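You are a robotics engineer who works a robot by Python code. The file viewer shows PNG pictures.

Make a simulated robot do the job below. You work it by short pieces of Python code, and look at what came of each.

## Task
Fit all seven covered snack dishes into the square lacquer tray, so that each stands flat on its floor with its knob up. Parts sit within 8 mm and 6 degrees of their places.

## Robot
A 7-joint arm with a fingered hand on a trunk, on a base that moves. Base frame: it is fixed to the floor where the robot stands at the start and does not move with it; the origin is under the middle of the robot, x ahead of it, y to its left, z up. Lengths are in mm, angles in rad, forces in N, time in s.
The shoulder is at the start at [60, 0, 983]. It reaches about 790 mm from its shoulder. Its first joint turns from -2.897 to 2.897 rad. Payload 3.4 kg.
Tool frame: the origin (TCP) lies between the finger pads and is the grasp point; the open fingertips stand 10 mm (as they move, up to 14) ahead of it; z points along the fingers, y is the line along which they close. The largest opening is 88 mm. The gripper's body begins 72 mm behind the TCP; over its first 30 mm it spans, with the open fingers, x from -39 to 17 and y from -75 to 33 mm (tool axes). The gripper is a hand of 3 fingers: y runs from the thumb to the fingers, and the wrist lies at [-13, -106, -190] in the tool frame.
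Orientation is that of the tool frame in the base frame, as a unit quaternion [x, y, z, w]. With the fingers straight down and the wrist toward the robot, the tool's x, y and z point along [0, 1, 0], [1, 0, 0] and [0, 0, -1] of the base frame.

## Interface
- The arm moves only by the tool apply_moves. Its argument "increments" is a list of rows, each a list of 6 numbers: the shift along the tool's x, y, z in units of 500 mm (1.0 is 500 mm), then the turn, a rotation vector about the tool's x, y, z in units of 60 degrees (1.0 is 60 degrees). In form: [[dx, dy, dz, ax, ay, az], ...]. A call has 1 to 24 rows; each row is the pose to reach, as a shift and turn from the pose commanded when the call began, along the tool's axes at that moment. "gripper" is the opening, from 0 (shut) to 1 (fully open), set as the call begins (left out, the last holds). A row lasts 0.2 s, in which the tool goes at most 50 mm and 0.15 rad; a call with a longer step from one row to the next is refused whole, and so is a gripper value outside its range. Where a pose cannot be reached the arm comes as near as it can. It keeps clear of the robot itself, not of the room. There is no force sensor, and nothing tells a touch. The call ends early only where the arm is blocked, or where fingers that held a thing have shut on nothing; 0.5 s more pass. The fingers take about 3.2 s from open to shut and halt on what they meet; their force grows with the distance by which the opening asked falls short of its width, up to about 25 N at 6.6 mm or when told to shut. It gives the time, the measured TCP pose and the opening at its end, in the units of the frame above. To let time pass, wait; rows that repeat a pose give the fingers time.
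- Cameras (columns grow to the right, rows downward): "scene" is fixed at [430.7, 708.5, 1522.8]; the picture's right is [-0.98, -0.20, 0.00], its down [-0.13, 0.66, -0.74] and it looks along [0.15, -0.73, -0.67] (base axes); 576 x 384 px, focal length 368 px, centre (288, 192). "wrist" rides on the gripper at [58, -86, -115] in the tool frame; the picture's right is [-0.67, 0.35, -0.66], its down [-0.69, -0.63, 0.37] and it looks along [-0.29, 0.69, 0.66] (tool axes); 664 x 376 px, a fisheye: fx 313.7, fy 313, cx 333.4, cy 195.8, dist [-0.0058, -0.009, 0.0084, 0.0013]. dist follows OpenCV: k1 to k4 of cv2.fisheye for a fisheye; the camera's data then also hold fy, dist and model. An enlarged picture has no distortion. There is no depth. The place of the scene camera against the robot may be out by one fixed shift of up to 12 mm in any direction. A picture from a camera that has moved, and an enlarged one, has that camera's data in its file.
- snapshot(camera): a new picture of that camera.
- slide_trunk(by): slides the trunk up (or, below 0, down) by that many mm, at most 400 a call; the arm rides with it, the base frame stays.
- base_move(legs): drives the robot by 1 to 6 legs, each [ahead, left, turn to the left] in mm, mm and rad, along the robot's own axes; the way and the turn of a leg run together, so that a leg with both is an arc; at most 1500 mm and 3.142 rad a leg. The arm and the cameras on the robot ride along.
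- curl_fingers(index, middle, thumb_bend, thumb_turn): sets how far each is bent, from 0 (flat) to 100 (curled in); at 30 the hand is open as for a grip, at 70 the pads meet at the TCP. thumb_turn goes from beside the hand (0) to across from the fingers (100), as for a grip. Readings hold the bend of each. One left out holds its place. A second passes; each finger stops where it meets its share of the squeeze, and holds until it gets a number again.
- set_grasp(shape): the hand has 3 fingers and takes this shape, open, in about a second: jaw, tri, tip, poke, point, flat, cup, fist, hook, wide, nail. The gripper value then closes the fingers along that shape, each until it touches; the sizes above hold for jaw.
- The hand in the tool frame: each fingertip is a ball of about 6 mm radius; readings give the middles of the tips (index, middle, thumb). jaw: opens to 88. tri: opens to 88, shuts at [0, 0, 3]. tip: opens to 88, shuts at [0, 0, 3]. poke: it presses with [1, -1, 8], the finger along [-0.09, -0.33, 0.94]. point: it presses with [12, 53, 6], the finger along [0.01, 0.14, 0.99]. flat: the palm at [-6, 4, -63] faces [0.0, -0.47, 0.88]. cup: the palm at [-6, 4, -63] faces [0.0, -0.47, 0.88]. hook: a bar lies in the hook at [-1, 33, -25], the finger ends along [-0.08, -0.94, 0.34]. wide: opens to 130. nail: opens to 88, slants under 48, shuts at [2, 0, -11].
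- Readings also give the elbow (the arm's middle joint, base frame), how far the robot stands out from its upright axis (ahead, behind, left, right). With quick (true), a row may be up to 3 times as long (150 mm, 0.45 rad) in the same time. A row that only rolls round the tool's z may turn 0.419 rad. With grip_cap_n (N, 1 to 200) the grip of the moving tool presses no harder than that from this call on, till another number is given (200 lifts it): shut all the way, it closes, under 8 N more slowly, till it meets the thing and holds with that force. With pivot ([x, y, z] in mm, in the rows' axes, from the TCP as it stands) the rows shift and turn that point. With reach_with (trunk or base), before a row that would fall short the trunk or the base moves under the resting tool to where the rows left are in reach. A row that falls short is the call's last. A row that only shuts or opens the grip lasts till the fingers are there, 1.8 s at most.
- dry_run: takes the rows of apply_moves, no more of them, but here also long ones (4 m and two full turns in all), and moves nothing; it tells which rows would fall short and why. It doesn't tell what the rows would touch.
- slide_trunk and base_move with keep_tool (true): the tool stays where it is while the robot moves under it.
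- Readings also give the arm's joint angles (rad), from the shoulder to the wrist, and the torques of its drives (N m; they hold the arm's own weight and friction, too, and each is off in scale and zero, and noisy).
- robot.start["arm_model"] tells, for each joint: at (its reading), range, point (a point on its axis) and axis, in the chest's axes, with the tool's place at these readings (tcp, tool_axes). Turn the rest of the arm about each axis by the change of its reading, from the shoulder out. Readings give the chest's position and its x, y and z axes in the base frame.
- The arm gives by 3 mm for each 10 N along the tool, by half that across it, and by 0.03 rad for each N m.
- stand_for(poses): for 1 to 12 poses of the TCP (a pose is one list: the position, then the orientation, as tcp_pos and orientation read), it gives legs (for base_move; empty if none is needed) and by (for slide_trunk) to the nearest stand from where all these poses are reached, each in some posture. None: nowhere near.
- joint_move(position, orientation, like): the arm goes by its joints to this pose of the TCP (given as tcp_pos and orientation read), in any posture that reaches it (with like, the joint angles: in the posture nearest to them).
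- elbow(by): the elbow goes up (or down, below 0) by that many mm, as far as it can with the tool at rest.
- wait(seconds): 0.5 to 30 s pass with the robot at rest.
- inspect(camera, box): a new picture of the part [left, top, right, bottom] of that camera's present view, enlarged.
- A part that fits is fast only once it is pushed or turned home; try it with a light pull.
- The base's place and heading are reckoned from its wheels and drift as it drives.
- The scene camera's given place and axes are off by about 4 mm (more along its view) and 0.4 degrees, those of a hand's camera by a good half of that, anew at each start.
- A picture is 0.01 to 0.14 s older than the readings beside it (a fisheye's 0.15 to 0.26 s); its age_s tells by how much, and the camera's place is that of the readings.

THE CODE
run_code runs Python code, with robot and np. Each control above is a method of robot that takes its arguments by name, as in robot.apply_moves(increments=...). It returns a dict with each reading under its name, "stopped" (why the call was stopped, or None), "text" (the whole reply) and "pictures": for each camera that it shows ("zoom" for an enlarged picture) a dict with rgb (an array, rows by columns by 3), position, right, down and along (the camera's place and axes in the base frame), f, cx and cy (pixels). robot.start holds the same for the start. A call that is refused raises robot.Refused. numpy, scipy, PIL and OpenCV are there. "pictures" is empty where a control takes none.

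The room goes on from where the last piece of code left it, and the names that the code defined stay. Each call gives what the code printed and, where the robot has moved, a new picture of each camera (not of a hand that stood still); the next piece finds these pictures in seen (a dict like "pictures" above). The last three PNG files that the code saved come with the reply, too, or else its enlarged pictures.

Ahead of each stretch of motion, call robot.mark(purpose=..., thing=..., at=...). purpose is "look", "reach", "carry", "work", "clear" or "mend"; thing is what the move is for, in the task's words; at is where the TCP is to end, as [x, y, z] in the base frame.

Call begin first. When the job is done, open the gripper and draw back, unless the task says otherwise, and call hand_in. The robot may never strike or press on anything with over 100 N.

Request:
begin()

```text
The code runs in /workdir/runs/start0.
t: 0.0
tcp_pos: [263.3, -173.6, 1079.0]
orientation: [0.707, 0.707, 0.0, 0.0]
grip_width: 87.5
shape: jaw
bend: [30.0, 30.0, 30.0, 97.0]
fingertips: [[5.3, 49.1, 1.7], [-8.4, 50.6, 2.7], [0.5, -50.3, 1.4]]
joint angles: [1.045, -0.518, -0.026, 2.058, 0.565, 1.302, -1.14]
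joint torques: [0.19, -1.41, 0.0, -4.51, 0.42, -0.12, 0.01]
elbow: [8.0, 84.5, 1226.1]
trunk travel left (down, up): [-456.0, 134.0]
robot x, y, heading: [2.7, -0.2, -0.002]
stands out: [327.0, 245.0, 239.0, 236.0]
chest position: [-1.3, 0.3, 982.4]
chest axes: [[1.0, 0.0, 0.0008], [0.0, 1.0, -0.0005], [-0.0008, 0.0005, 1.0]]
at 0 s; pictures: scene, wrist
```

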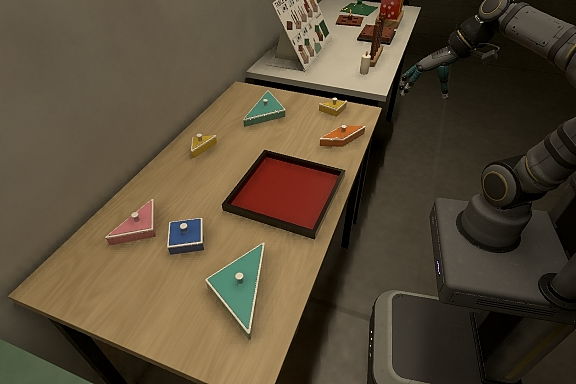

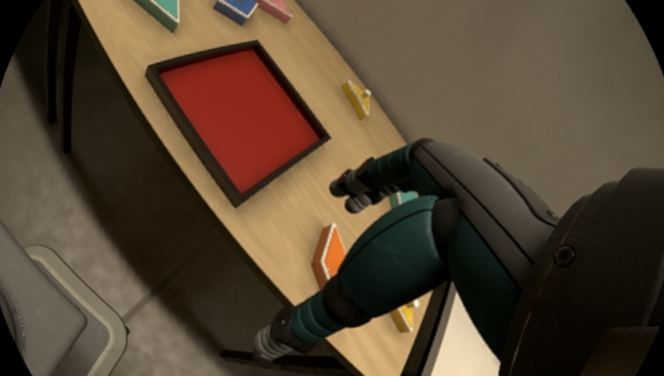

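```python
import cv2, json
from PIL import Image
s=robot.start
print({k:v for k,v in s.items() if k not in('pictures','text')})
for c,p in s['pictures'].items():
    print(c,{k:v for k,v in p.items() if k!='rgb'})
r=robot.inspect(camera='scene',box=[90,70,390,350])
print(r['text']); p=r['pictures']['zoom']; print(p['rgb'].shape,{k:v for k,v in p.items() if k!='rgb'})
```

```text
{'stopped': None, 't': 0.0, 'tcp_pos': [263.3, -173.6, 1079.0], 'orientation': [0.707, 0.707, 0.0, 0.0], 'grip_width': 87.5, 'shape': 'jaw', 'bend': [30.0, 30.0, 30.0, 97.0], 'fingertips': [[5.3, 49.1, 1.7], [-8.4, 50.6, 2.7], [0.5, -50.3, 1.4]], 'joint angles': [1.045, -0.518, -0.026, 2.058, 0.565, 1.302, -1.14], 'joint torques': [0.19, -1.41, 0.0, -4.51, 0.42, -0.12, 0.01], 'elbow': [8.0, 84.5, 1226.1], 'trunk travel left (down, up)': [-456.0, 134.0], 'robot x, y, heading': [2.7, -0.2, -0.002], 'stands out': [327.0, 245.0, 239.0, 236.0], 'chest position': [-1.3, 0.3, 982.4], 'chest axes': [[1.0, 0.0, 0.0008], [0.0, 1.0, -0.0005], [-0.0008, 0.0005, 1.0]], 'arm_model': {'at': [1.04563, -0.51854, -0.02566, 2.05809, 0.56601, 1.30289, -1.13935], 'range': [[-2.86234, 2.86234], [-1.46608, 2.05949], [-2.56563, 2.56563], [0.03491, 2.56563], [-2.86234, 2.86234], [-2.00713, 2.00713], [-3.00197, 3.00197]], 'point': [[60.7, -0.4, -153.2], [60.8, -0.4, 0.3], [41.5, 33.0, 68.2], [10.5, 84.9, 243.5], [57.5, -1.4, 280.7], [159.2, -186.5, 287.1], [201.2, -186.4, 231.2]], 'axis': [[-0.0008, 0.0005, -1.0], [0.8652, 0.5014, -0.0005], [-0.2478, 0.4284, 0.8689], [0.8761, 0.4819, 0.0122], [0.4814, -0.876, 0.0303], [0.726, 0.4179, 0.5462], [0.6011, 0.0004, -0.7992]], 'slides': [False, False, False, False, False, False, False], 'tcp': [264.9, -173.7, 97.2], 'tool_axes': [[0.0, 1.0, 0.0005], [1.0, 0.0, -0.0009], [-0.0009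, 0.0005, -1.0]]}}
scene {'position': array([ 430.7,  708.5, 1522.8]), 'right': array([-0.9805, -0.1967,  0.    ]), 'down': array([-0.1316,  0.6563, -0.7429]), 'along': array([ 0.1461, -0.7284, -0.6694]), 'f': 368.4, 'cx': 288.0, 'cy': 192.0, 'age_s': 0.046}
wrist {'position': array([ 177.3, -113.7, 1195.8]), 'right': array([ 0.3481, -0.6683,  0.6574]), 'down': array([-0.6288, -0.6866, -0.365 ]), 'along': array([ 0.6953, -0.2863, -0.6593]), 'f': 313.7, 'cx': 333.4, 'cy': 195.8, 'fy': 313.0, 'dist': array([-0.0058, -0.009 ,  0.0084,  0.0013]), 'model': 'fisheye', 'age_s': 0.19}
1.37 times; it has an f, cx and cy of its own
(384, 576, 3) {'position': array([ 430.7,  708.5, 1522.8]), 'right': array([-0.9805, -0.1967,  0.    ]), 'down': array([-0.1316,  0.6563, -0.7429]), 'along': array([ 0.1461, -0.7284, -0.6694]), 'f': 505.3, 'cx': 353.8, 'cy': 167.3, 'age_s': 0.046}
at 0 s; pictures: 002_zoom.png
```

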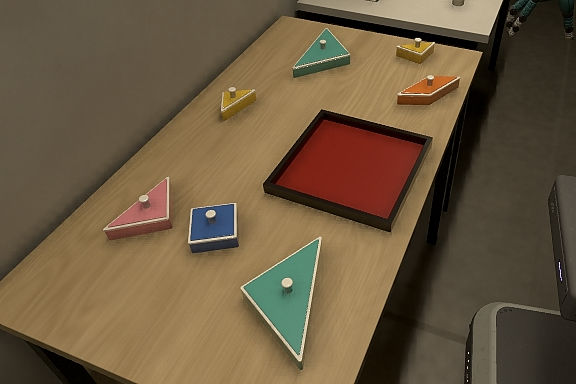

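```python
Z={}
def zoom(name,cam,cx,cy,w):
    h=w*2/3 if cam=='scene' else w*376/664
    r=robot.inspect(camera=cam,box=[cx-w/2,cy-h/2,cx+w/2,cy+h/2])
    Z[name]=r['pictures']['zoom']; return Z[name]
def save(name,img,sc=1):
    if sc!=1: img=cv2.resize(img,None,fx=sc,fy=sc,interpolation=cv2.INTER_CUBIC)
    Image.fromarray(img).save(name+'.png')
for n,a in dict(L1=(237,290,156),SQ=(185,235,96),M=(132,222,96),S1=(203,144,96),L2=(265,108,96),S2=(333,106,96),P=(342,134,96),T=(284,194,144)).items():
    p=zoom(n,'scene',*a); print(n,p['f'],p['cx'],p['cy'],p['rgb'].shape)
    save('z_'+n,p['rgb'],2)
import os; print(os.getcwd())
```

```text
L1 1360.4 476.3 -169.8 (384, 576, 3)
SQ 2210.6 906.0 -66.0 (384, 576, 3)
M 2210.6 1224.0 12.0 (384, 576, 3)
S1 2210.6 798.0 480.0 (384, 576, 3)
L2 2210.6 426.0 696.0 (384, 576, 3)
S2 2210.6 18.0 708.0 (384, 576, 3)
P 2210.6 -36.0 540.0 (384, 576, 3)
T 1473.8 304.0 184.0 (384, 576, 3)
/workdir/runs/start0
at 0 s; pictures: z_S2.png, z_P.png, z_T.png
```

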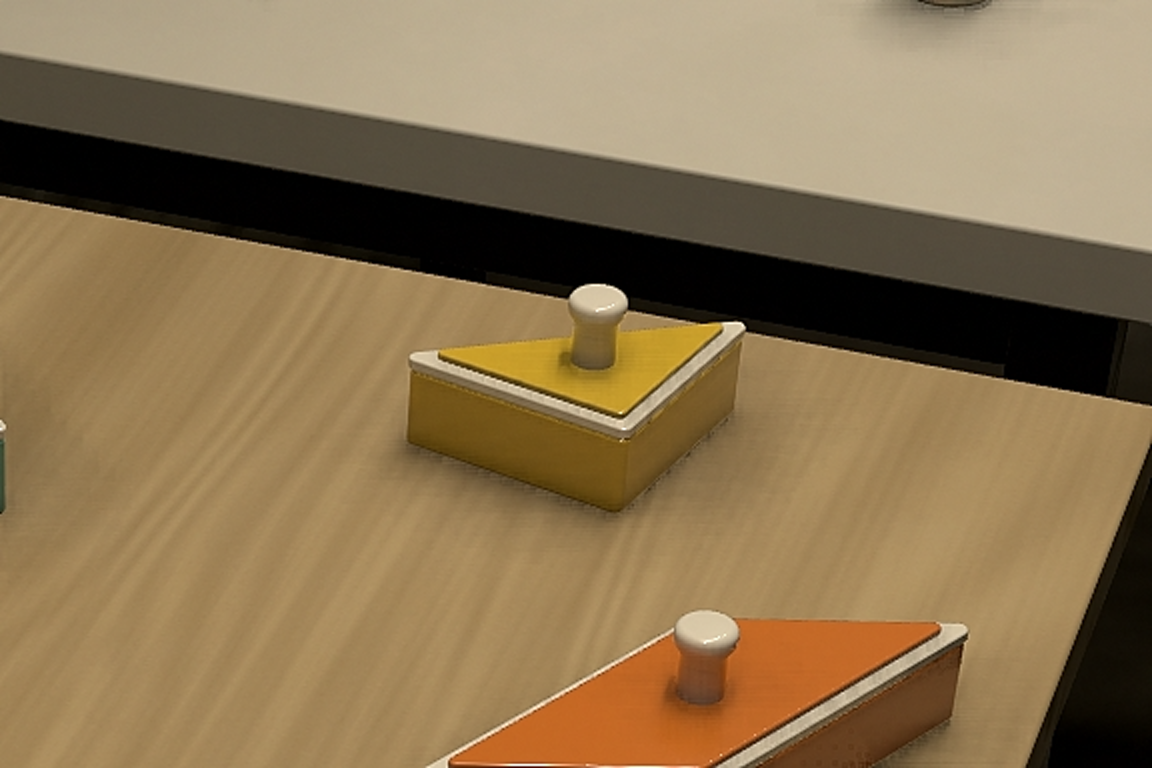

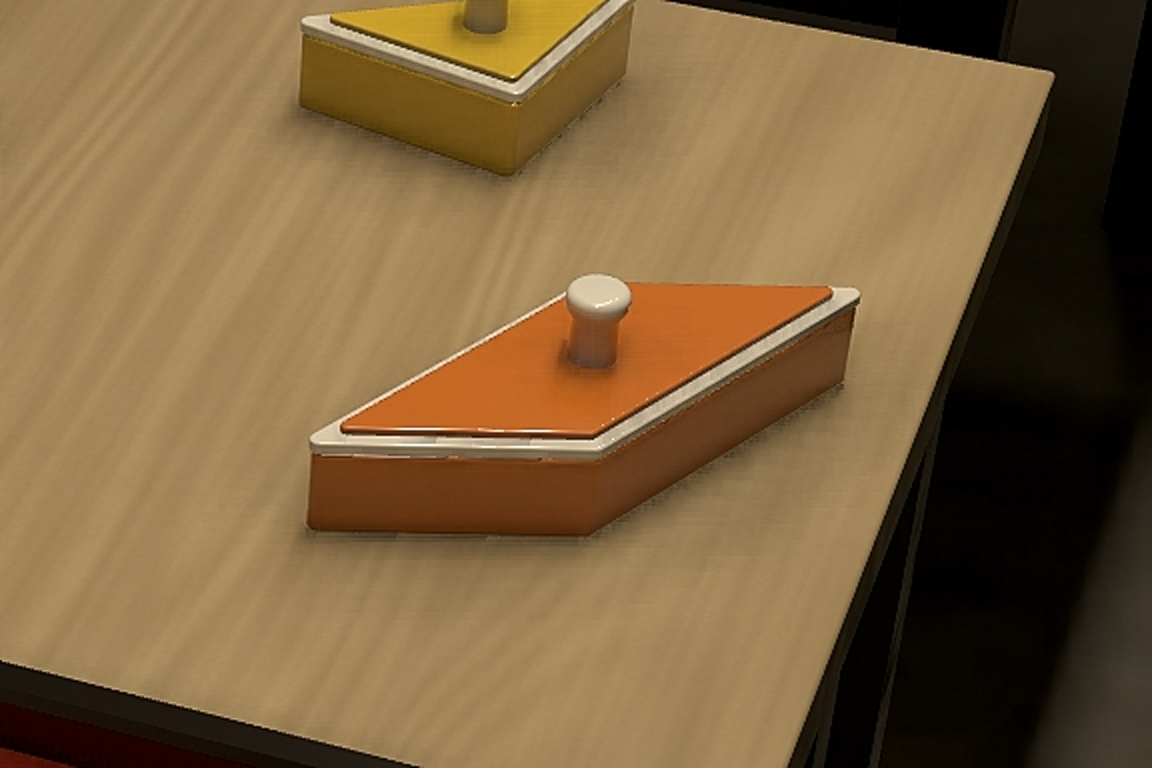

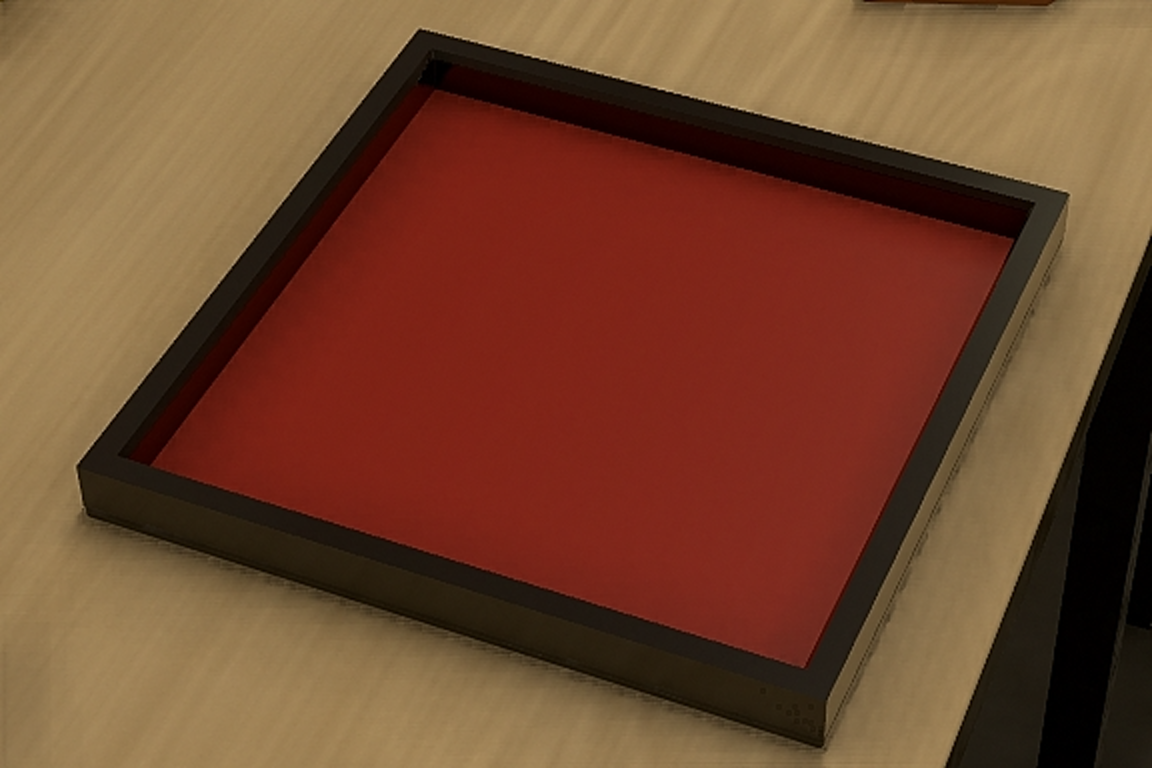

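View /workdir/runs/start0/z_L1.png

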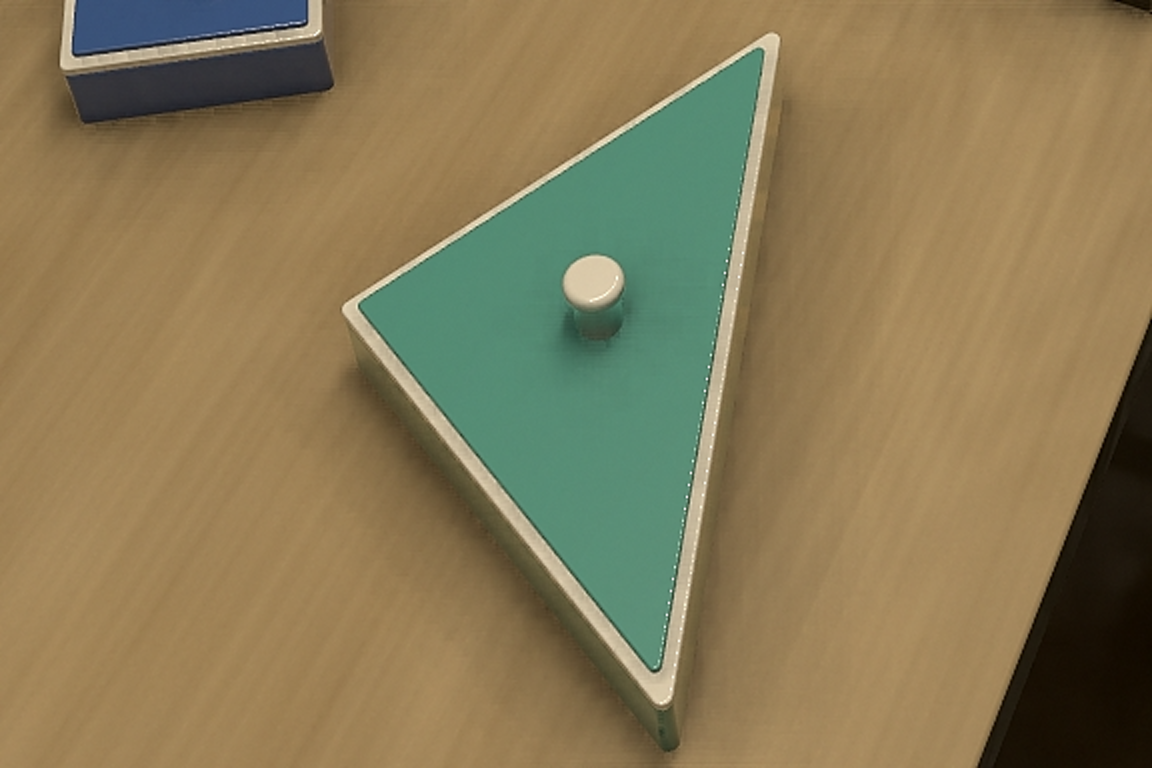

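View /workdir/runs/start0/z_SQ.png

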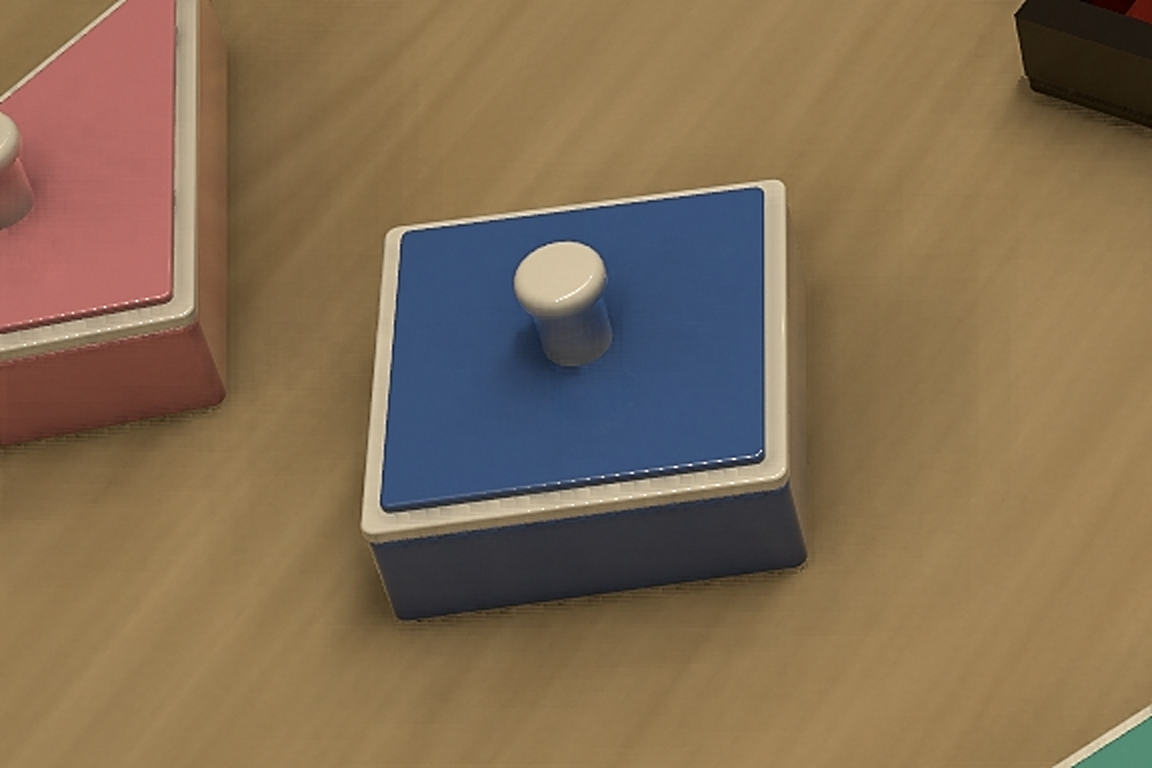

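View /workdir/runs/start0/z_M.png

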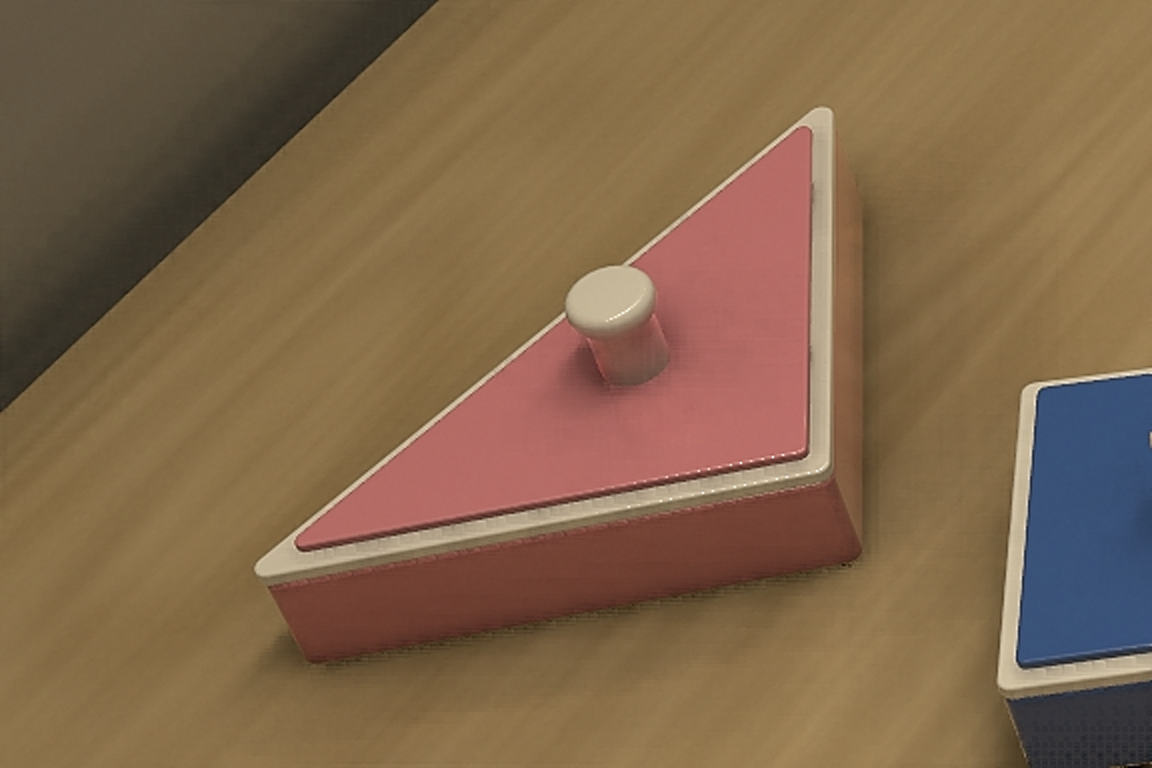

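View /workdir/runs/start0/z_S1.png

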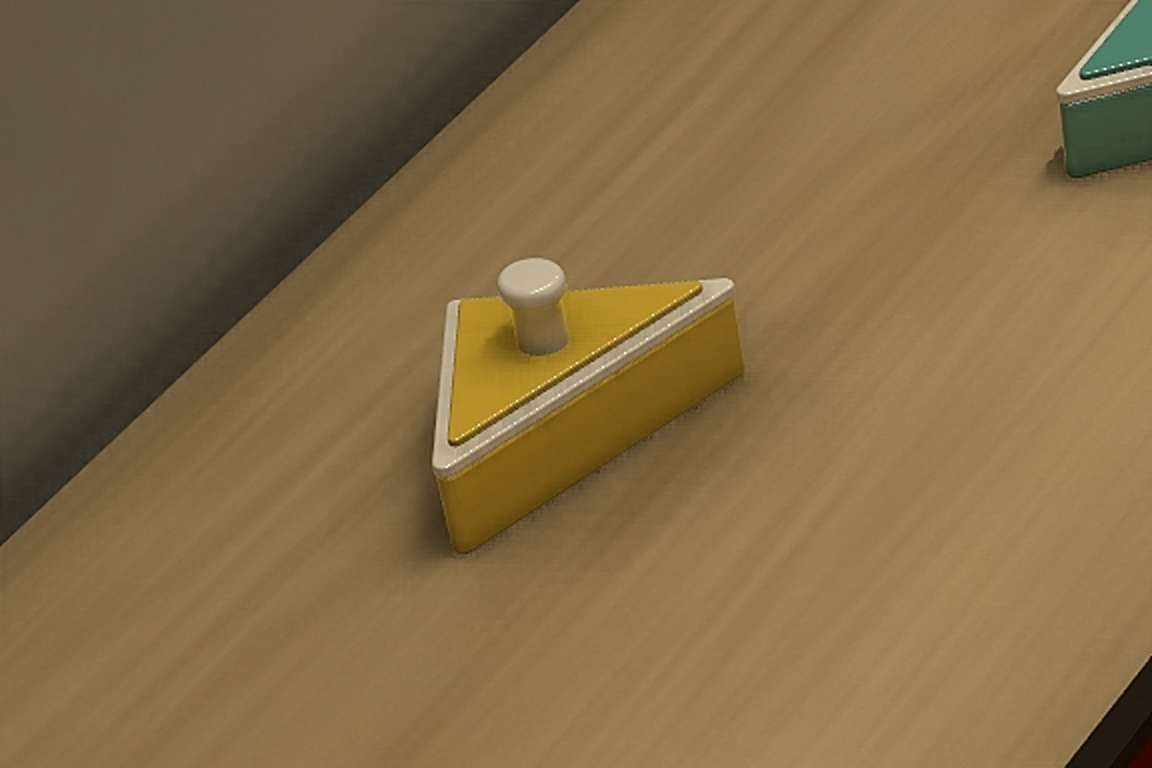

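View /workdir/runs/start0/z_L2.png

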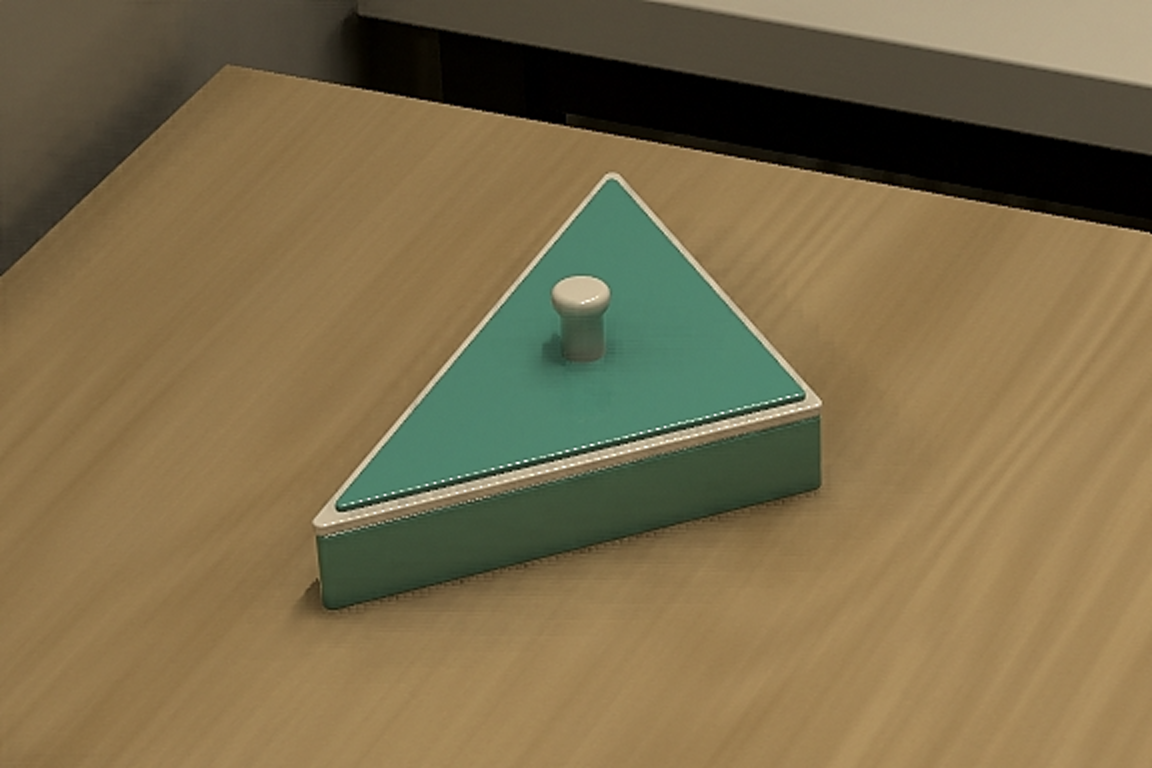

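```python
for n,a in dict(wT=(238,122,310),wP=(335,255,130),wS1=(357,100,112),wSQ=(230,40,141)).items():
    p=zoom(n,'wrist',*a); print(n,{k:v for k,v in p.items() if k!='rgb'},p['rgb'].shape)
    save('z_'+n,p['rgb'],2)
p=zoom('board','scene',320,40,120); save('z_board',p['rgb'],2)
p=zoom('hand','scene',440,65,120); save('z_hand',p['rgb'],2)
save('z_wT',Z['wT']['rgb'],2)
```

```text
wT {'position': array([ 177.3, -113.7, 1195.8]), 'right': array([ 0.3481, -0.6683,  0.6574]), 'down': array([-0.6288, -0.6866, -0.365 ]), 'along': array([ 0.6953, -0.2863, -0.6593]), 'f': 473.9, 'cx': 563.3, 'cy': 500.3, 'age_s': 0.19} (664, 664, 3)
wP {'position': array([ 177.3, -113.7, 1195.8]), 'right': array([ 0.3481, -0.6683,  0.6574]), 'down': array([-0.6288, -0.6866, -0.365 ]), 'along': array([ 0.6953, -0.2863, -0.6593]), 'f': 1527.5, 'cx': 323.3, 'cy': 31.2, 'age_s': 0.19} (664, 664, 3)
wS1 {'position': array([ 177.3, -113.7, 1195.8]), 'right': array([ 0.3481, -0.6683,  0.6574]), 'down': array([-0.6288, -0.6866, -0.365 ]), 'along': array([ 0.6953, -0.2863, -0.6593]), 'f': 1722.2, 'cx': 189.2, 'cy': 892.4, 'age_s': 0.19} (664, 664, 3)
wSQ {'position': array([ 177.3, -113.7, 1195.8]), 'right': array([ 0.3481, -0.6683,  0.6574]), 'down': array([-0.6288, -0.6866, -0.365 ]), 'along': array([ 0.6953, -0.2863, -0.6593]), 'f': 1054.0, 'cx': 780.2, 'cy': 977.2, 'age_s': 0.19} (664, 664, 3)
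at 0 s; pictures: z_board.png, z_hand.png, z_wT.png
```

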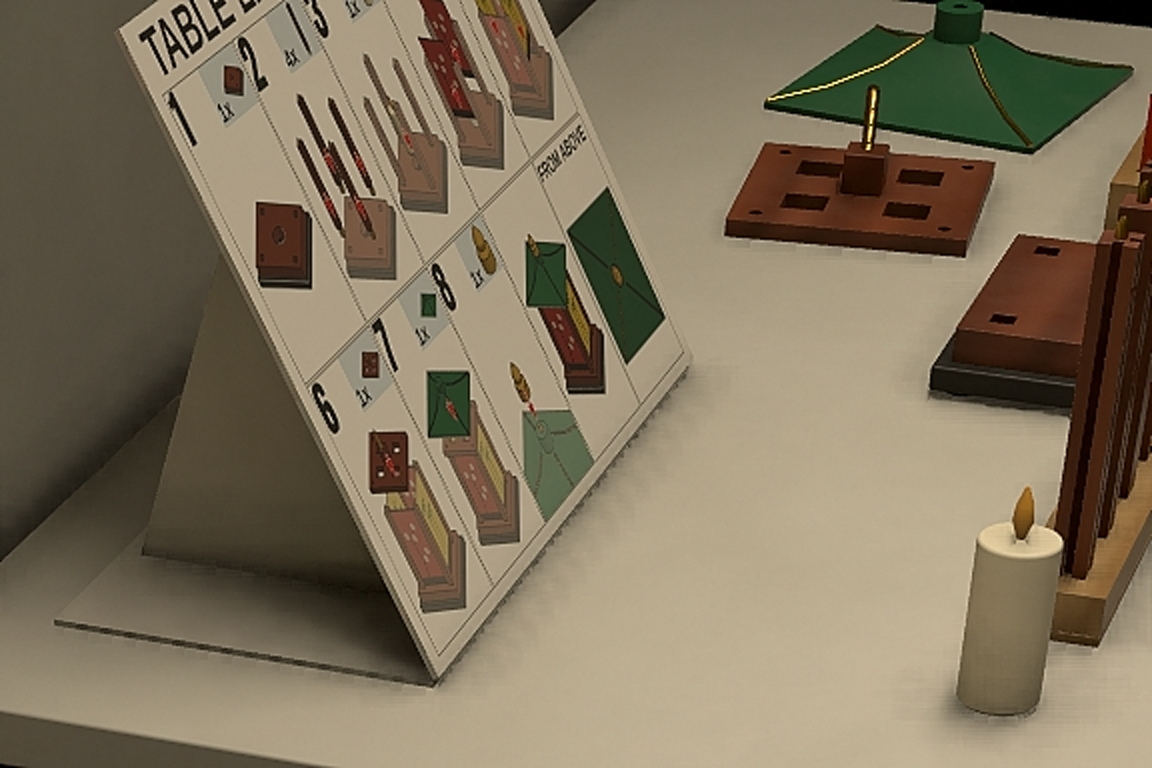

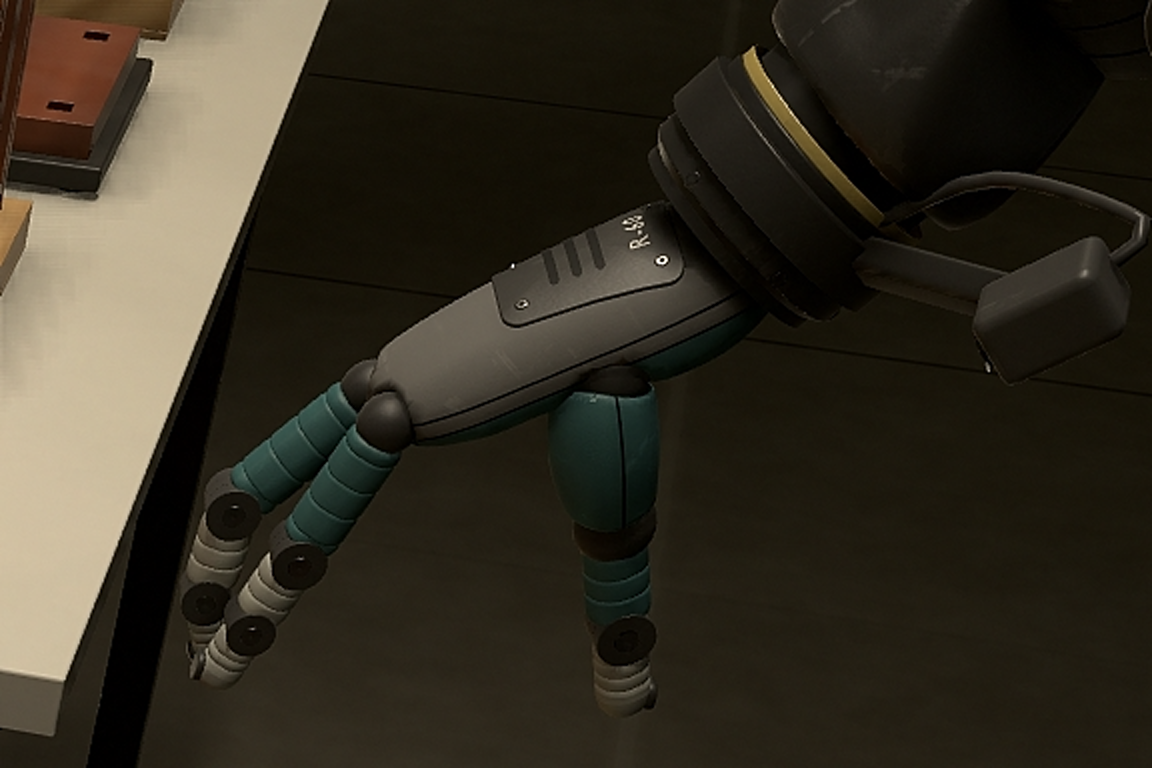

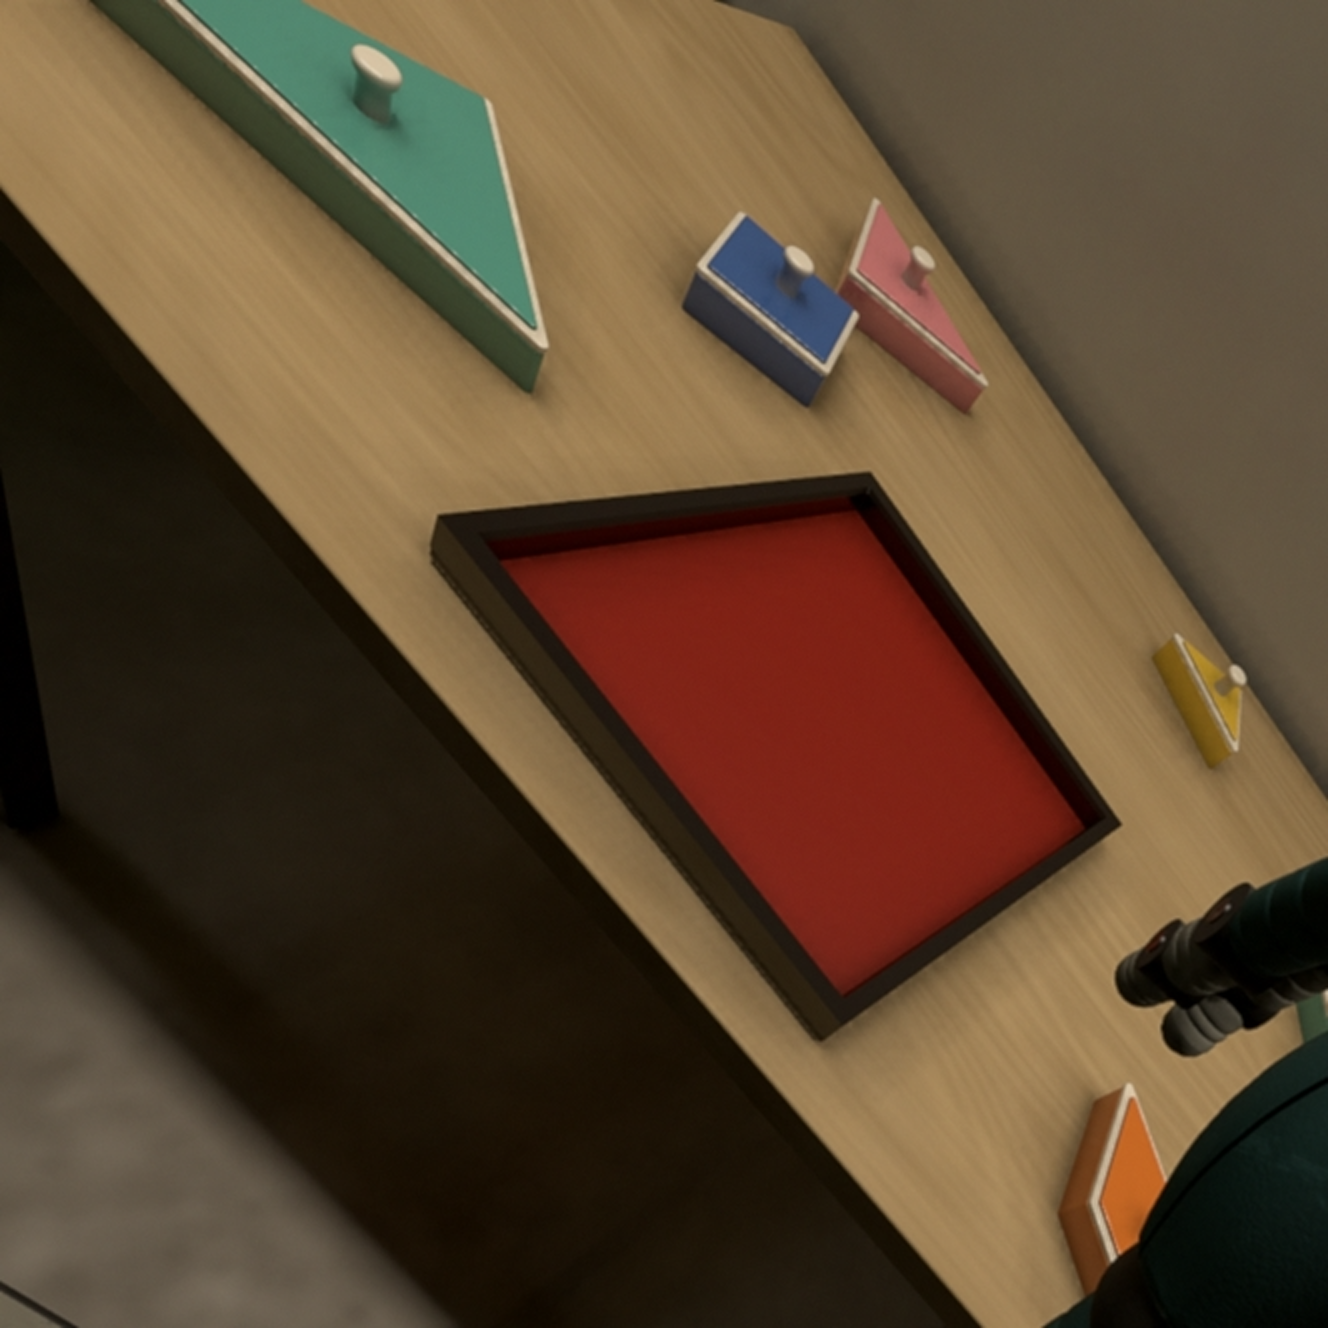

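```python
from scipy.spatial.transform import Rotation as Rot
from scipy.optimize import least_squares
np.set_printoptions(precision=2,suppress=True,linewidth=160)
def ray(p,u,v):
    d=p['along']+p['right']*(u-p['cx'])/p['f']+p['down']*(v-p['cy'])/p['f']
    return np.array(p['position'],float),d/np.linalg.norm(d)
def tri(*rays):
    A=np.zeros((3,3));b=np.zeros(3)
    for o,d in rays:
        M=np.eye(3)-np.outer(d,d);A+=M;b+=M@o
    X=np.linalg.solve(A,b)
    return X,[np.linalg.norm(np.cross(X-o,d)) for o,d in rays]
def onz(p,u,v,z):
    o,d=ray(p,u,v); return o+d*(z-o[2])/d[2]
pairs={'T_farR':(('T',420,29),('wT',1121,824)),'T_nearR':(('T',1069,193),('wT',840,1024)),'T_nearL':(('T',826,698),('wT',439,516)),'T_farL':(('T',77,466),('wT',871,472)),
'T_nearL_b':(('T',823,748),('wT',433,562)),
'kL1':(('L1',594,279),('wT',378,64)),'kSQ':(('SQ',560,273),('wT',799,260)),'kM':(('M',610,295),('wT',923,258)),'kS1':(('S1',532,277),('wT',1238,676)),
'L1b':(('SQ',805,566),('wT',684,303))}
for k,(a,b) in pairs.items():
    print(k,*tri(ray(Z[a[0]],a[1]/2,a[2]/2),ray(Z[b[0]],b[1]/2,b[2]/2)))
def proj(p,X):
    X=np.atleast_2d(X)-p['position']; z=X@p['along']
    return np.c_[p['cx']+p['f']*(X@p['right'])/z,p['cy']+p['f']*(X@p['down'])/z]
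R0=Rot.from_quat(s['orientation']).as_matrix()
tips=np.array(s['tcp_pos'])+np.array(s['fingertips'])@R0.T
print(proj(Z['hand'],tips)*2, proj(Z['wT'],tips)*2)
```

```text
T_farR [ 688.18 -214.3   831.39] [np.float64(9.650513198299786), np.float64(9.650513198299638)]
T_nearR [ 425.2  -159.77  835.36] [np.float64(8.340735675465474), np.float64(8.34073567546543)]
T_nearL [479.38  97.09 829.8 ] [np.float64(6.520820710261344), np.float64(6.520820710261383)]
T_farL [742.1   45.84 828.64] [np.float64(7.775824036634376), np.float64(7.775824036634283)]
T_nearL_b [479.42  95.03 804.06] [np.float64(6.327524859174772), np.float64(6.327524859174742)]
kL1 [621.02 271.63 854.03] [np.float64(6.022676201187759), np.float64(6.022676201187709)]
kSQ [796.75 160.59 854.11] [np.float64(7.516929183641956), np.float64(7.516929183641866)]
kM [932.64 149.73 854.26] [np.float64(7.742963300808047), np.float64(7.742963300808009)]
kS1 [ 905.13 -216.51  856.04] [np.float64(9.745426845877288), np.float64(9.745426845877125)]
L1b [743.71 184.11 804.86] [np.float64(5.552202532293875), np.float64(5.552202532293858)]
[[226.29 722.74]
 [217.98 700.92]
 [623.18 749.66]] [[1154.96  979.34]
 [1198.36 1023.24]
 [ 924.15 1487.16]]
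at 0 s; pictures: none, as the robot has not moved
```

```python
def camR(p): 
    R=np.c_[p['right'],p['down'],p['along']]; U,_,Vt=np.linalg.svd(R); return U@Vt
def corr(p,d):
    # d: shift (camera axes, mm), turn (camera axes, deg)
    R=camR(p); q=dict(p); q['position']=np.array(p['position'])+R@d[:3]
    R2=R@Rot.from_rotvec(np.radians(d[3:6])).as_matrix()
    q['right'],q['down'],q['along']=R2.T; return q
def R2(t): return np.array([[np.cos(t),-np.sin(t)],[np.sin(t),np.cos(t)]])
def res(x):
    ds,dw=x[:6],x[6:12]; tx,ty,th,S,zt,zk,z0=x[12:19]; K=x[19:].reshape(-1,2)
    c=lambda a,b,z: np.r_[np.array([tx,ty])+R2(th)@np.array([a,b])*S/2,z]
    X={'T_farR':c(1,-1,zt),'T_nearR':c(-1,-1,zt),'T_nearL':c(-1,1,zt),'T_farL':c(1,1,zt),'T_nearL_b':c(-1,1,z0),
       'kL1':np.r_[K[0],zk],'kSQ':np.r_[K[1],zk],'kM':np.r_[K[2],zk],'kS1':np.r_[K[3],zk],'L1b':np.r_[K[4],z0]}
    r=[]
    for k,(a,b) in pairs.items():
        r+=list((proj(corr(Z[a[0]],ds),X[k])[0]*2-a[1:])/2)
        r+=list((proj(corr(Z[b[0]],dw),X[k])[0]*2-b[1:])/2)
    r+=list(((proj(corr(Z['hand'],ds),tips[[0,2]])*2-np.array([[222,665],[622,692]]))/5).ravel())
    r+=list(ds[:3]/7)+list(ds[3:]/.3)+list(dw[:3]/2)+list(dw[3:]/.2)
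    return np.array(r)
x0=np.r_[np.zeros(12),583,-58,-0.2,266,830,854,804,621,271,797,160,932,150,905,-216,743,184]
o=least_squares(res,x0); print(o.x,o.fun)
ds0=o.x[:6];dw0=o.x[6:12]
z0=o.x[18]
man={'L1':[(341,308),(776,30),(667,712)],'SQ':[(385,228),(786,179),(788,478),(360,533)],'M':[(832,470),(832,100),(246,573)],'S1':[(446,299),(742,277),(431,474)],'L2':[(825,403),(612,169),(308,526)],'S2':[(627,432),(402,355),(751,320)],'P':[(304,445),(600,449),(868,288),(585,282)]}
for k,v in man.items():
    P=np.array([onz(corr(Z[k],ds0),u/2,w/2,z0+30) for u,w in v])
    print(k,P[:,:2].tolist(),np.linalg.norm(P-np.roll(P,-1,0),axis=1),P.mean(0))
P=np.array([onz(corr(Z['T'],ds0),u/2,w/2,o.x[16]) for u,w in [(431,50),(1035,204),(806,667),(118,456)]]);print(P,np.linalg.norm(P-np.roll(P,-1,0),axis=1))
```

```text
[   2.37    3.67    2.8    -0.62   -0.      0.08    2.54   -0.5    -0.82   -0.08    0.02   -0.07  585.22  -56.08   -0.2   267.47  821.46  848.28  796.41
  621.8   276.69  797.5   164.03  933.27  152.53  905.09 -215.    744.49  188.08] [-0.27  0.63  0.16  0.37 -0.4   0.6   1.31  0.47  0.5  -0.46  1.06  0.47  0.65 -0.69  0.16  0.28  0.05  0.62 -1.15 -2.42 -0.01  0.19  0.03  0.23  0.08 -0.01
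  0.33 -0.4   0.05  0.02  0.27 -0.23 -0.01  0.08  0.12  0.1  -0.47 -0.27 -1.85  1.52  0.06 -0.31 -0.12 -0.43  0.34  0.52  0.4  -2.07 -0.    0.26  1.27 -0.25
 -0.41 -0.4   0.12 -0.36]
L1 [[699.2150370449249, 287.03973962356145], [597.7994561051912, 158.10179254257855], [569.7905711255885, 389.06002791697006]] [164.04 232.65 164.8 ] [622.27 278.07 826.41]
SQ [[851.1734079426997, 141.45371395925565], [772.8187331326794, 111.3453027748078], [742.4900297497784, 189.33664619518515], [820.8143799388622, 219.20321786213185]] [83.94 83.68 83.83 83.47] [796.82 165.33 826.41]
M [[879.3869118227774, 171.82767263560743], [930.7219749151384, 68.15300469689919], [983.6865728966316, 221.00587366649734]] [115.69 161.77 115.31] [931.27 153.66 826.41]
S1 [[939.987686575461, -230.4265434926482], [863.4582891148899, -256.5554092170462], [912.8080686862156, -153.3015089210528]] [ 80.87 114.44  81.77] [ 905.42 -213.43  826.41]
L2 [[671.3600691137063, -463.4188075997288], [770.5200616676967, -597.3984008113123], [806.1150937128892, -365.0224432517223]] [166.68 235.09 166.86] [ 749.33 -475.28  826.41]
S2 [[486.1379536572934, -497.01929598586867], [559.7138619485783, -530.1980627234893], [454.5547157604771, -573.4930260112412]] [ 80.71 113.72  82.74] [ 500.14 -533.57  826.41]
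P [[525.3707138389093, -299.7484592079269], [445.77555639408826, -313.5626500478169], [377.37766952412255, -409.3036399300763], [457.2165828040196, -396.7217397048744]] [ 80.79 117.66  80.82 118.53] [ 451.44 -354.83  826.41]
[[ 682.09 -201.8   821.46]
 [ 439.22 -152.46  821.46]
 [ 488.93   90.49  821.46]
 [ 731.02   41.87  821.46]] [247.83 247.98 246.92 248.54]
at 0 s; pictures: none, as the robot has not moved
```

```python
tiles=dict(L1a=(245,268,96),L1b=(235,312,96),Ta=(262,178,96),Tb=(312,184,96),Tc=(258,205,96),Td=(305,212,96))
for n,a in tiles.items(): zoom(n,'scene',*a)
p=zoom('det','scene',185,236,96)
save('d1',Z['SQ']['rgb'][80:320,170:420],5)
save('d2',Z['S2']['rgb'][130:270,190:390],6)
im=Z['Ta']['rgb'].astype(float); save('d3',(255*(im/255)**0.5).astype(np.uint8),2)
```

```text
at 0 s; pictures: d1.png, d2.png, d3.png
```

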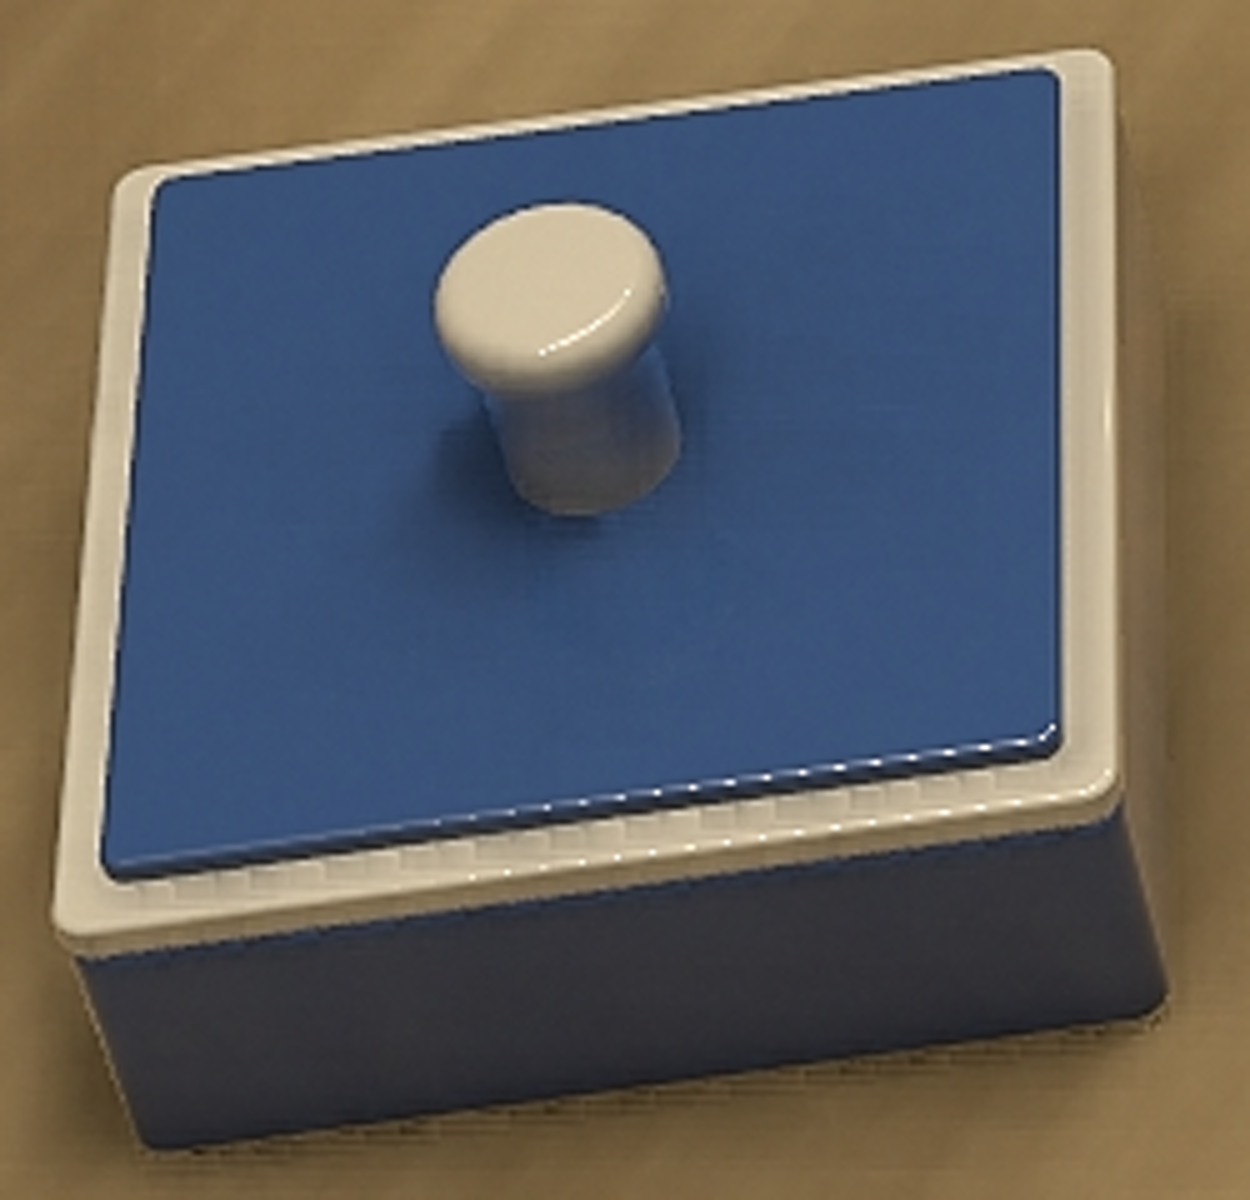

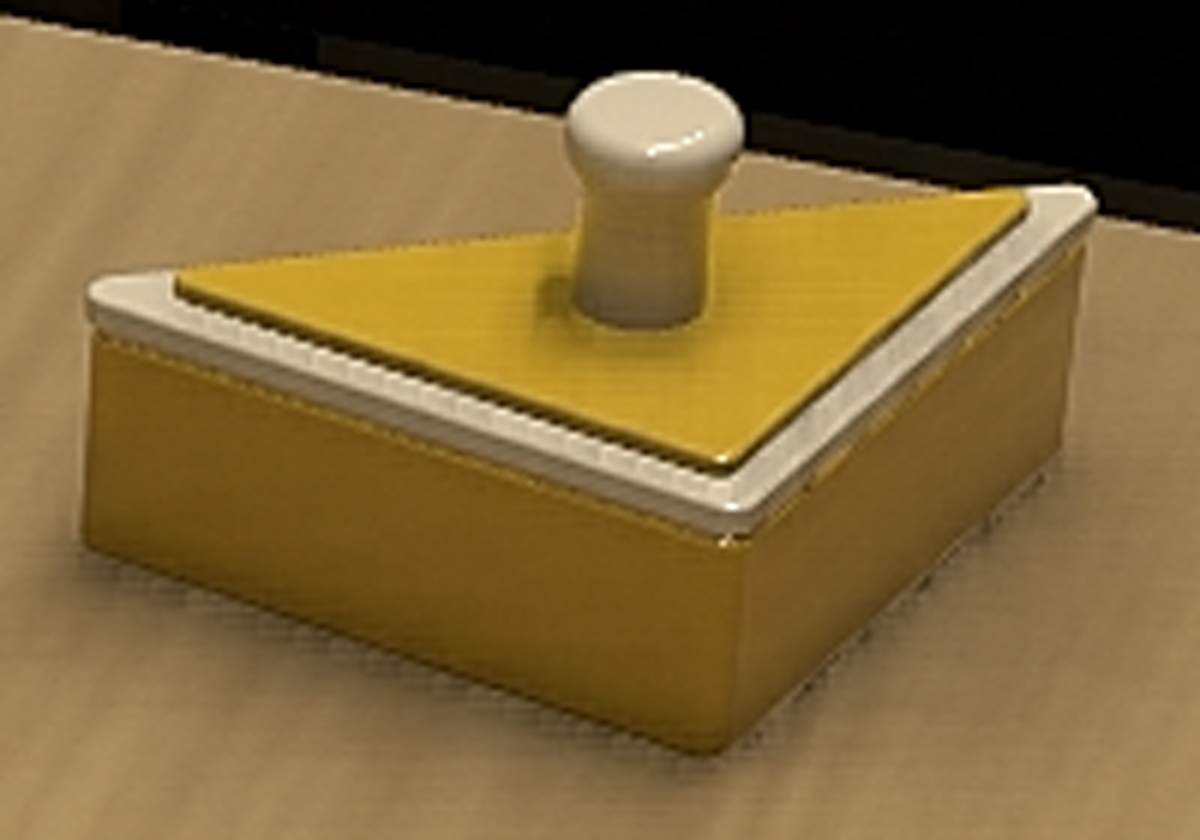

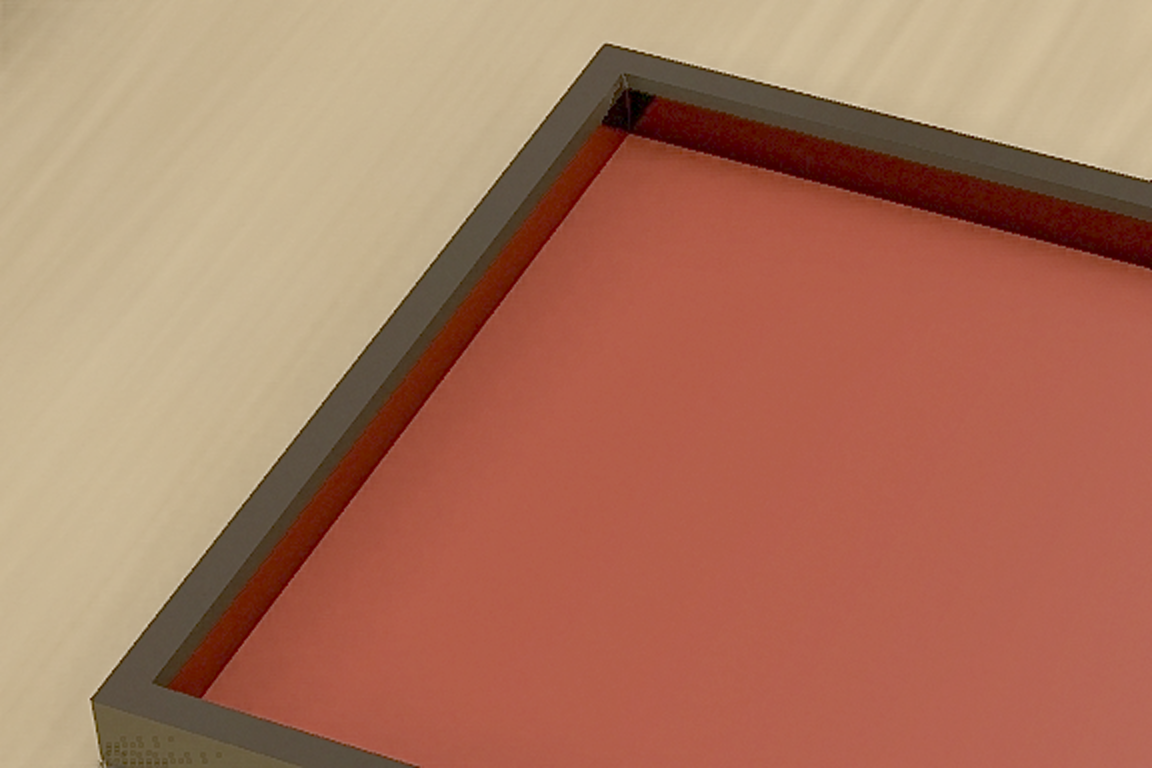

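```python
from scipy.ndimage import map_coordinates, gaussian_filter1d
q2=np.sqrt(2)
def cen(P): P=np.array(P,float); return P-P.mean(0)
# unit polygons (tangram square side 1), CCW; triangles: right-angle apex along +x
UP={'L':cen([(0.5,0),(0,0.5),(0,-0.5)]),'M':cen([(0.5/q2,0),(0,0.5/q2),(0,-0.5/q2)]),'S':cen([(.25,0),(0,.25),(0,-.25)]),
    'Q':cen([(.25,0),(0,.25),(-.25,0),(0,-.25)]),'P':cen([(0,0),(.5,0),(.25,.25),(-.25,.25)]),'Pm':cen([(0,0),(.5,0),(.75,.25),(.25,.25)])}
KIND=dict(L1='L',L2='L',M='M',S1='S',S2='S',SQ='Q',P='P')
def inset(P,g):
    E=np.roll(P,-1,0)-P; E/=np.linalg.norm(E,axis=1)[:,None]; N=np.c_[E[:,1],-E[:,0]]; Np=np.roll(N,1,0)
    return P-g*(N+Np)/(1+(N*Np).sum(1))[:,None],E,N
pose0={}
for k,v in man.items():
    P=np.array([onz(corr(Z[k],ds0),u/2,w/2,z0+30) for u,w in v])[:,:2]; c=P.mean(0)
    for kind in ([KIND[k]] if k!='P' else ['P','Pm']):
        best=min(((np.linalg.norm((UP[kind]*234@R2(t).T)[:,None]-(P-c)[None],axis=2).min(1)**2).mean()**.5,t) for t in np.radians(np.arange(-180,180,.25)))
        print(k,kind,c,best[0],np.degrees(best[1]))
        if best[0]<8: pose0[k]=np.r_[c,np.degrees(best[1])]; KIND[k]=kind
sc=corr(s['pictures']['scene'],ds0)
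print('table',[onz(sc,u,v,z0) for u,v in [(382,108),(275,384),(9,296),(236,81)]])
p=zoom('body','scene',460,280,232); save('z_body',(255*(p['rgb']/255.)**0.6).astype(np.uint8),2)
```

```text
L1 L [622.27 278.07] 0.7273123728925588 6.75
SQ Q [796.82 165.33] 0.7470219684394598 -114.00000000000001
M M [931.27 153.66] 1.522767815546065 160.75
S1 S [ 905.42 -213.43] 1.1299448079317218 -25.75
L2 L [ 749.33 -475.28] 0.7669303997786365 171.25
S2 S [ 500.14 -533.57] 1.46620141432668 112.0
P P [ 451.44 -354.83] 1.1694629268398193 -125.5
P Pm [ 451.44 -354.83] 25.304853981466405 -170.5
table [array([ 321.49, -597.65,  796.41]), array([503.55, 457.96, 796.41]), array([1122.24,  393.8 ,  796.41]), array([ 939.77, -707.63,  796.41])]
at 0 s; pictures: z_body.png
```

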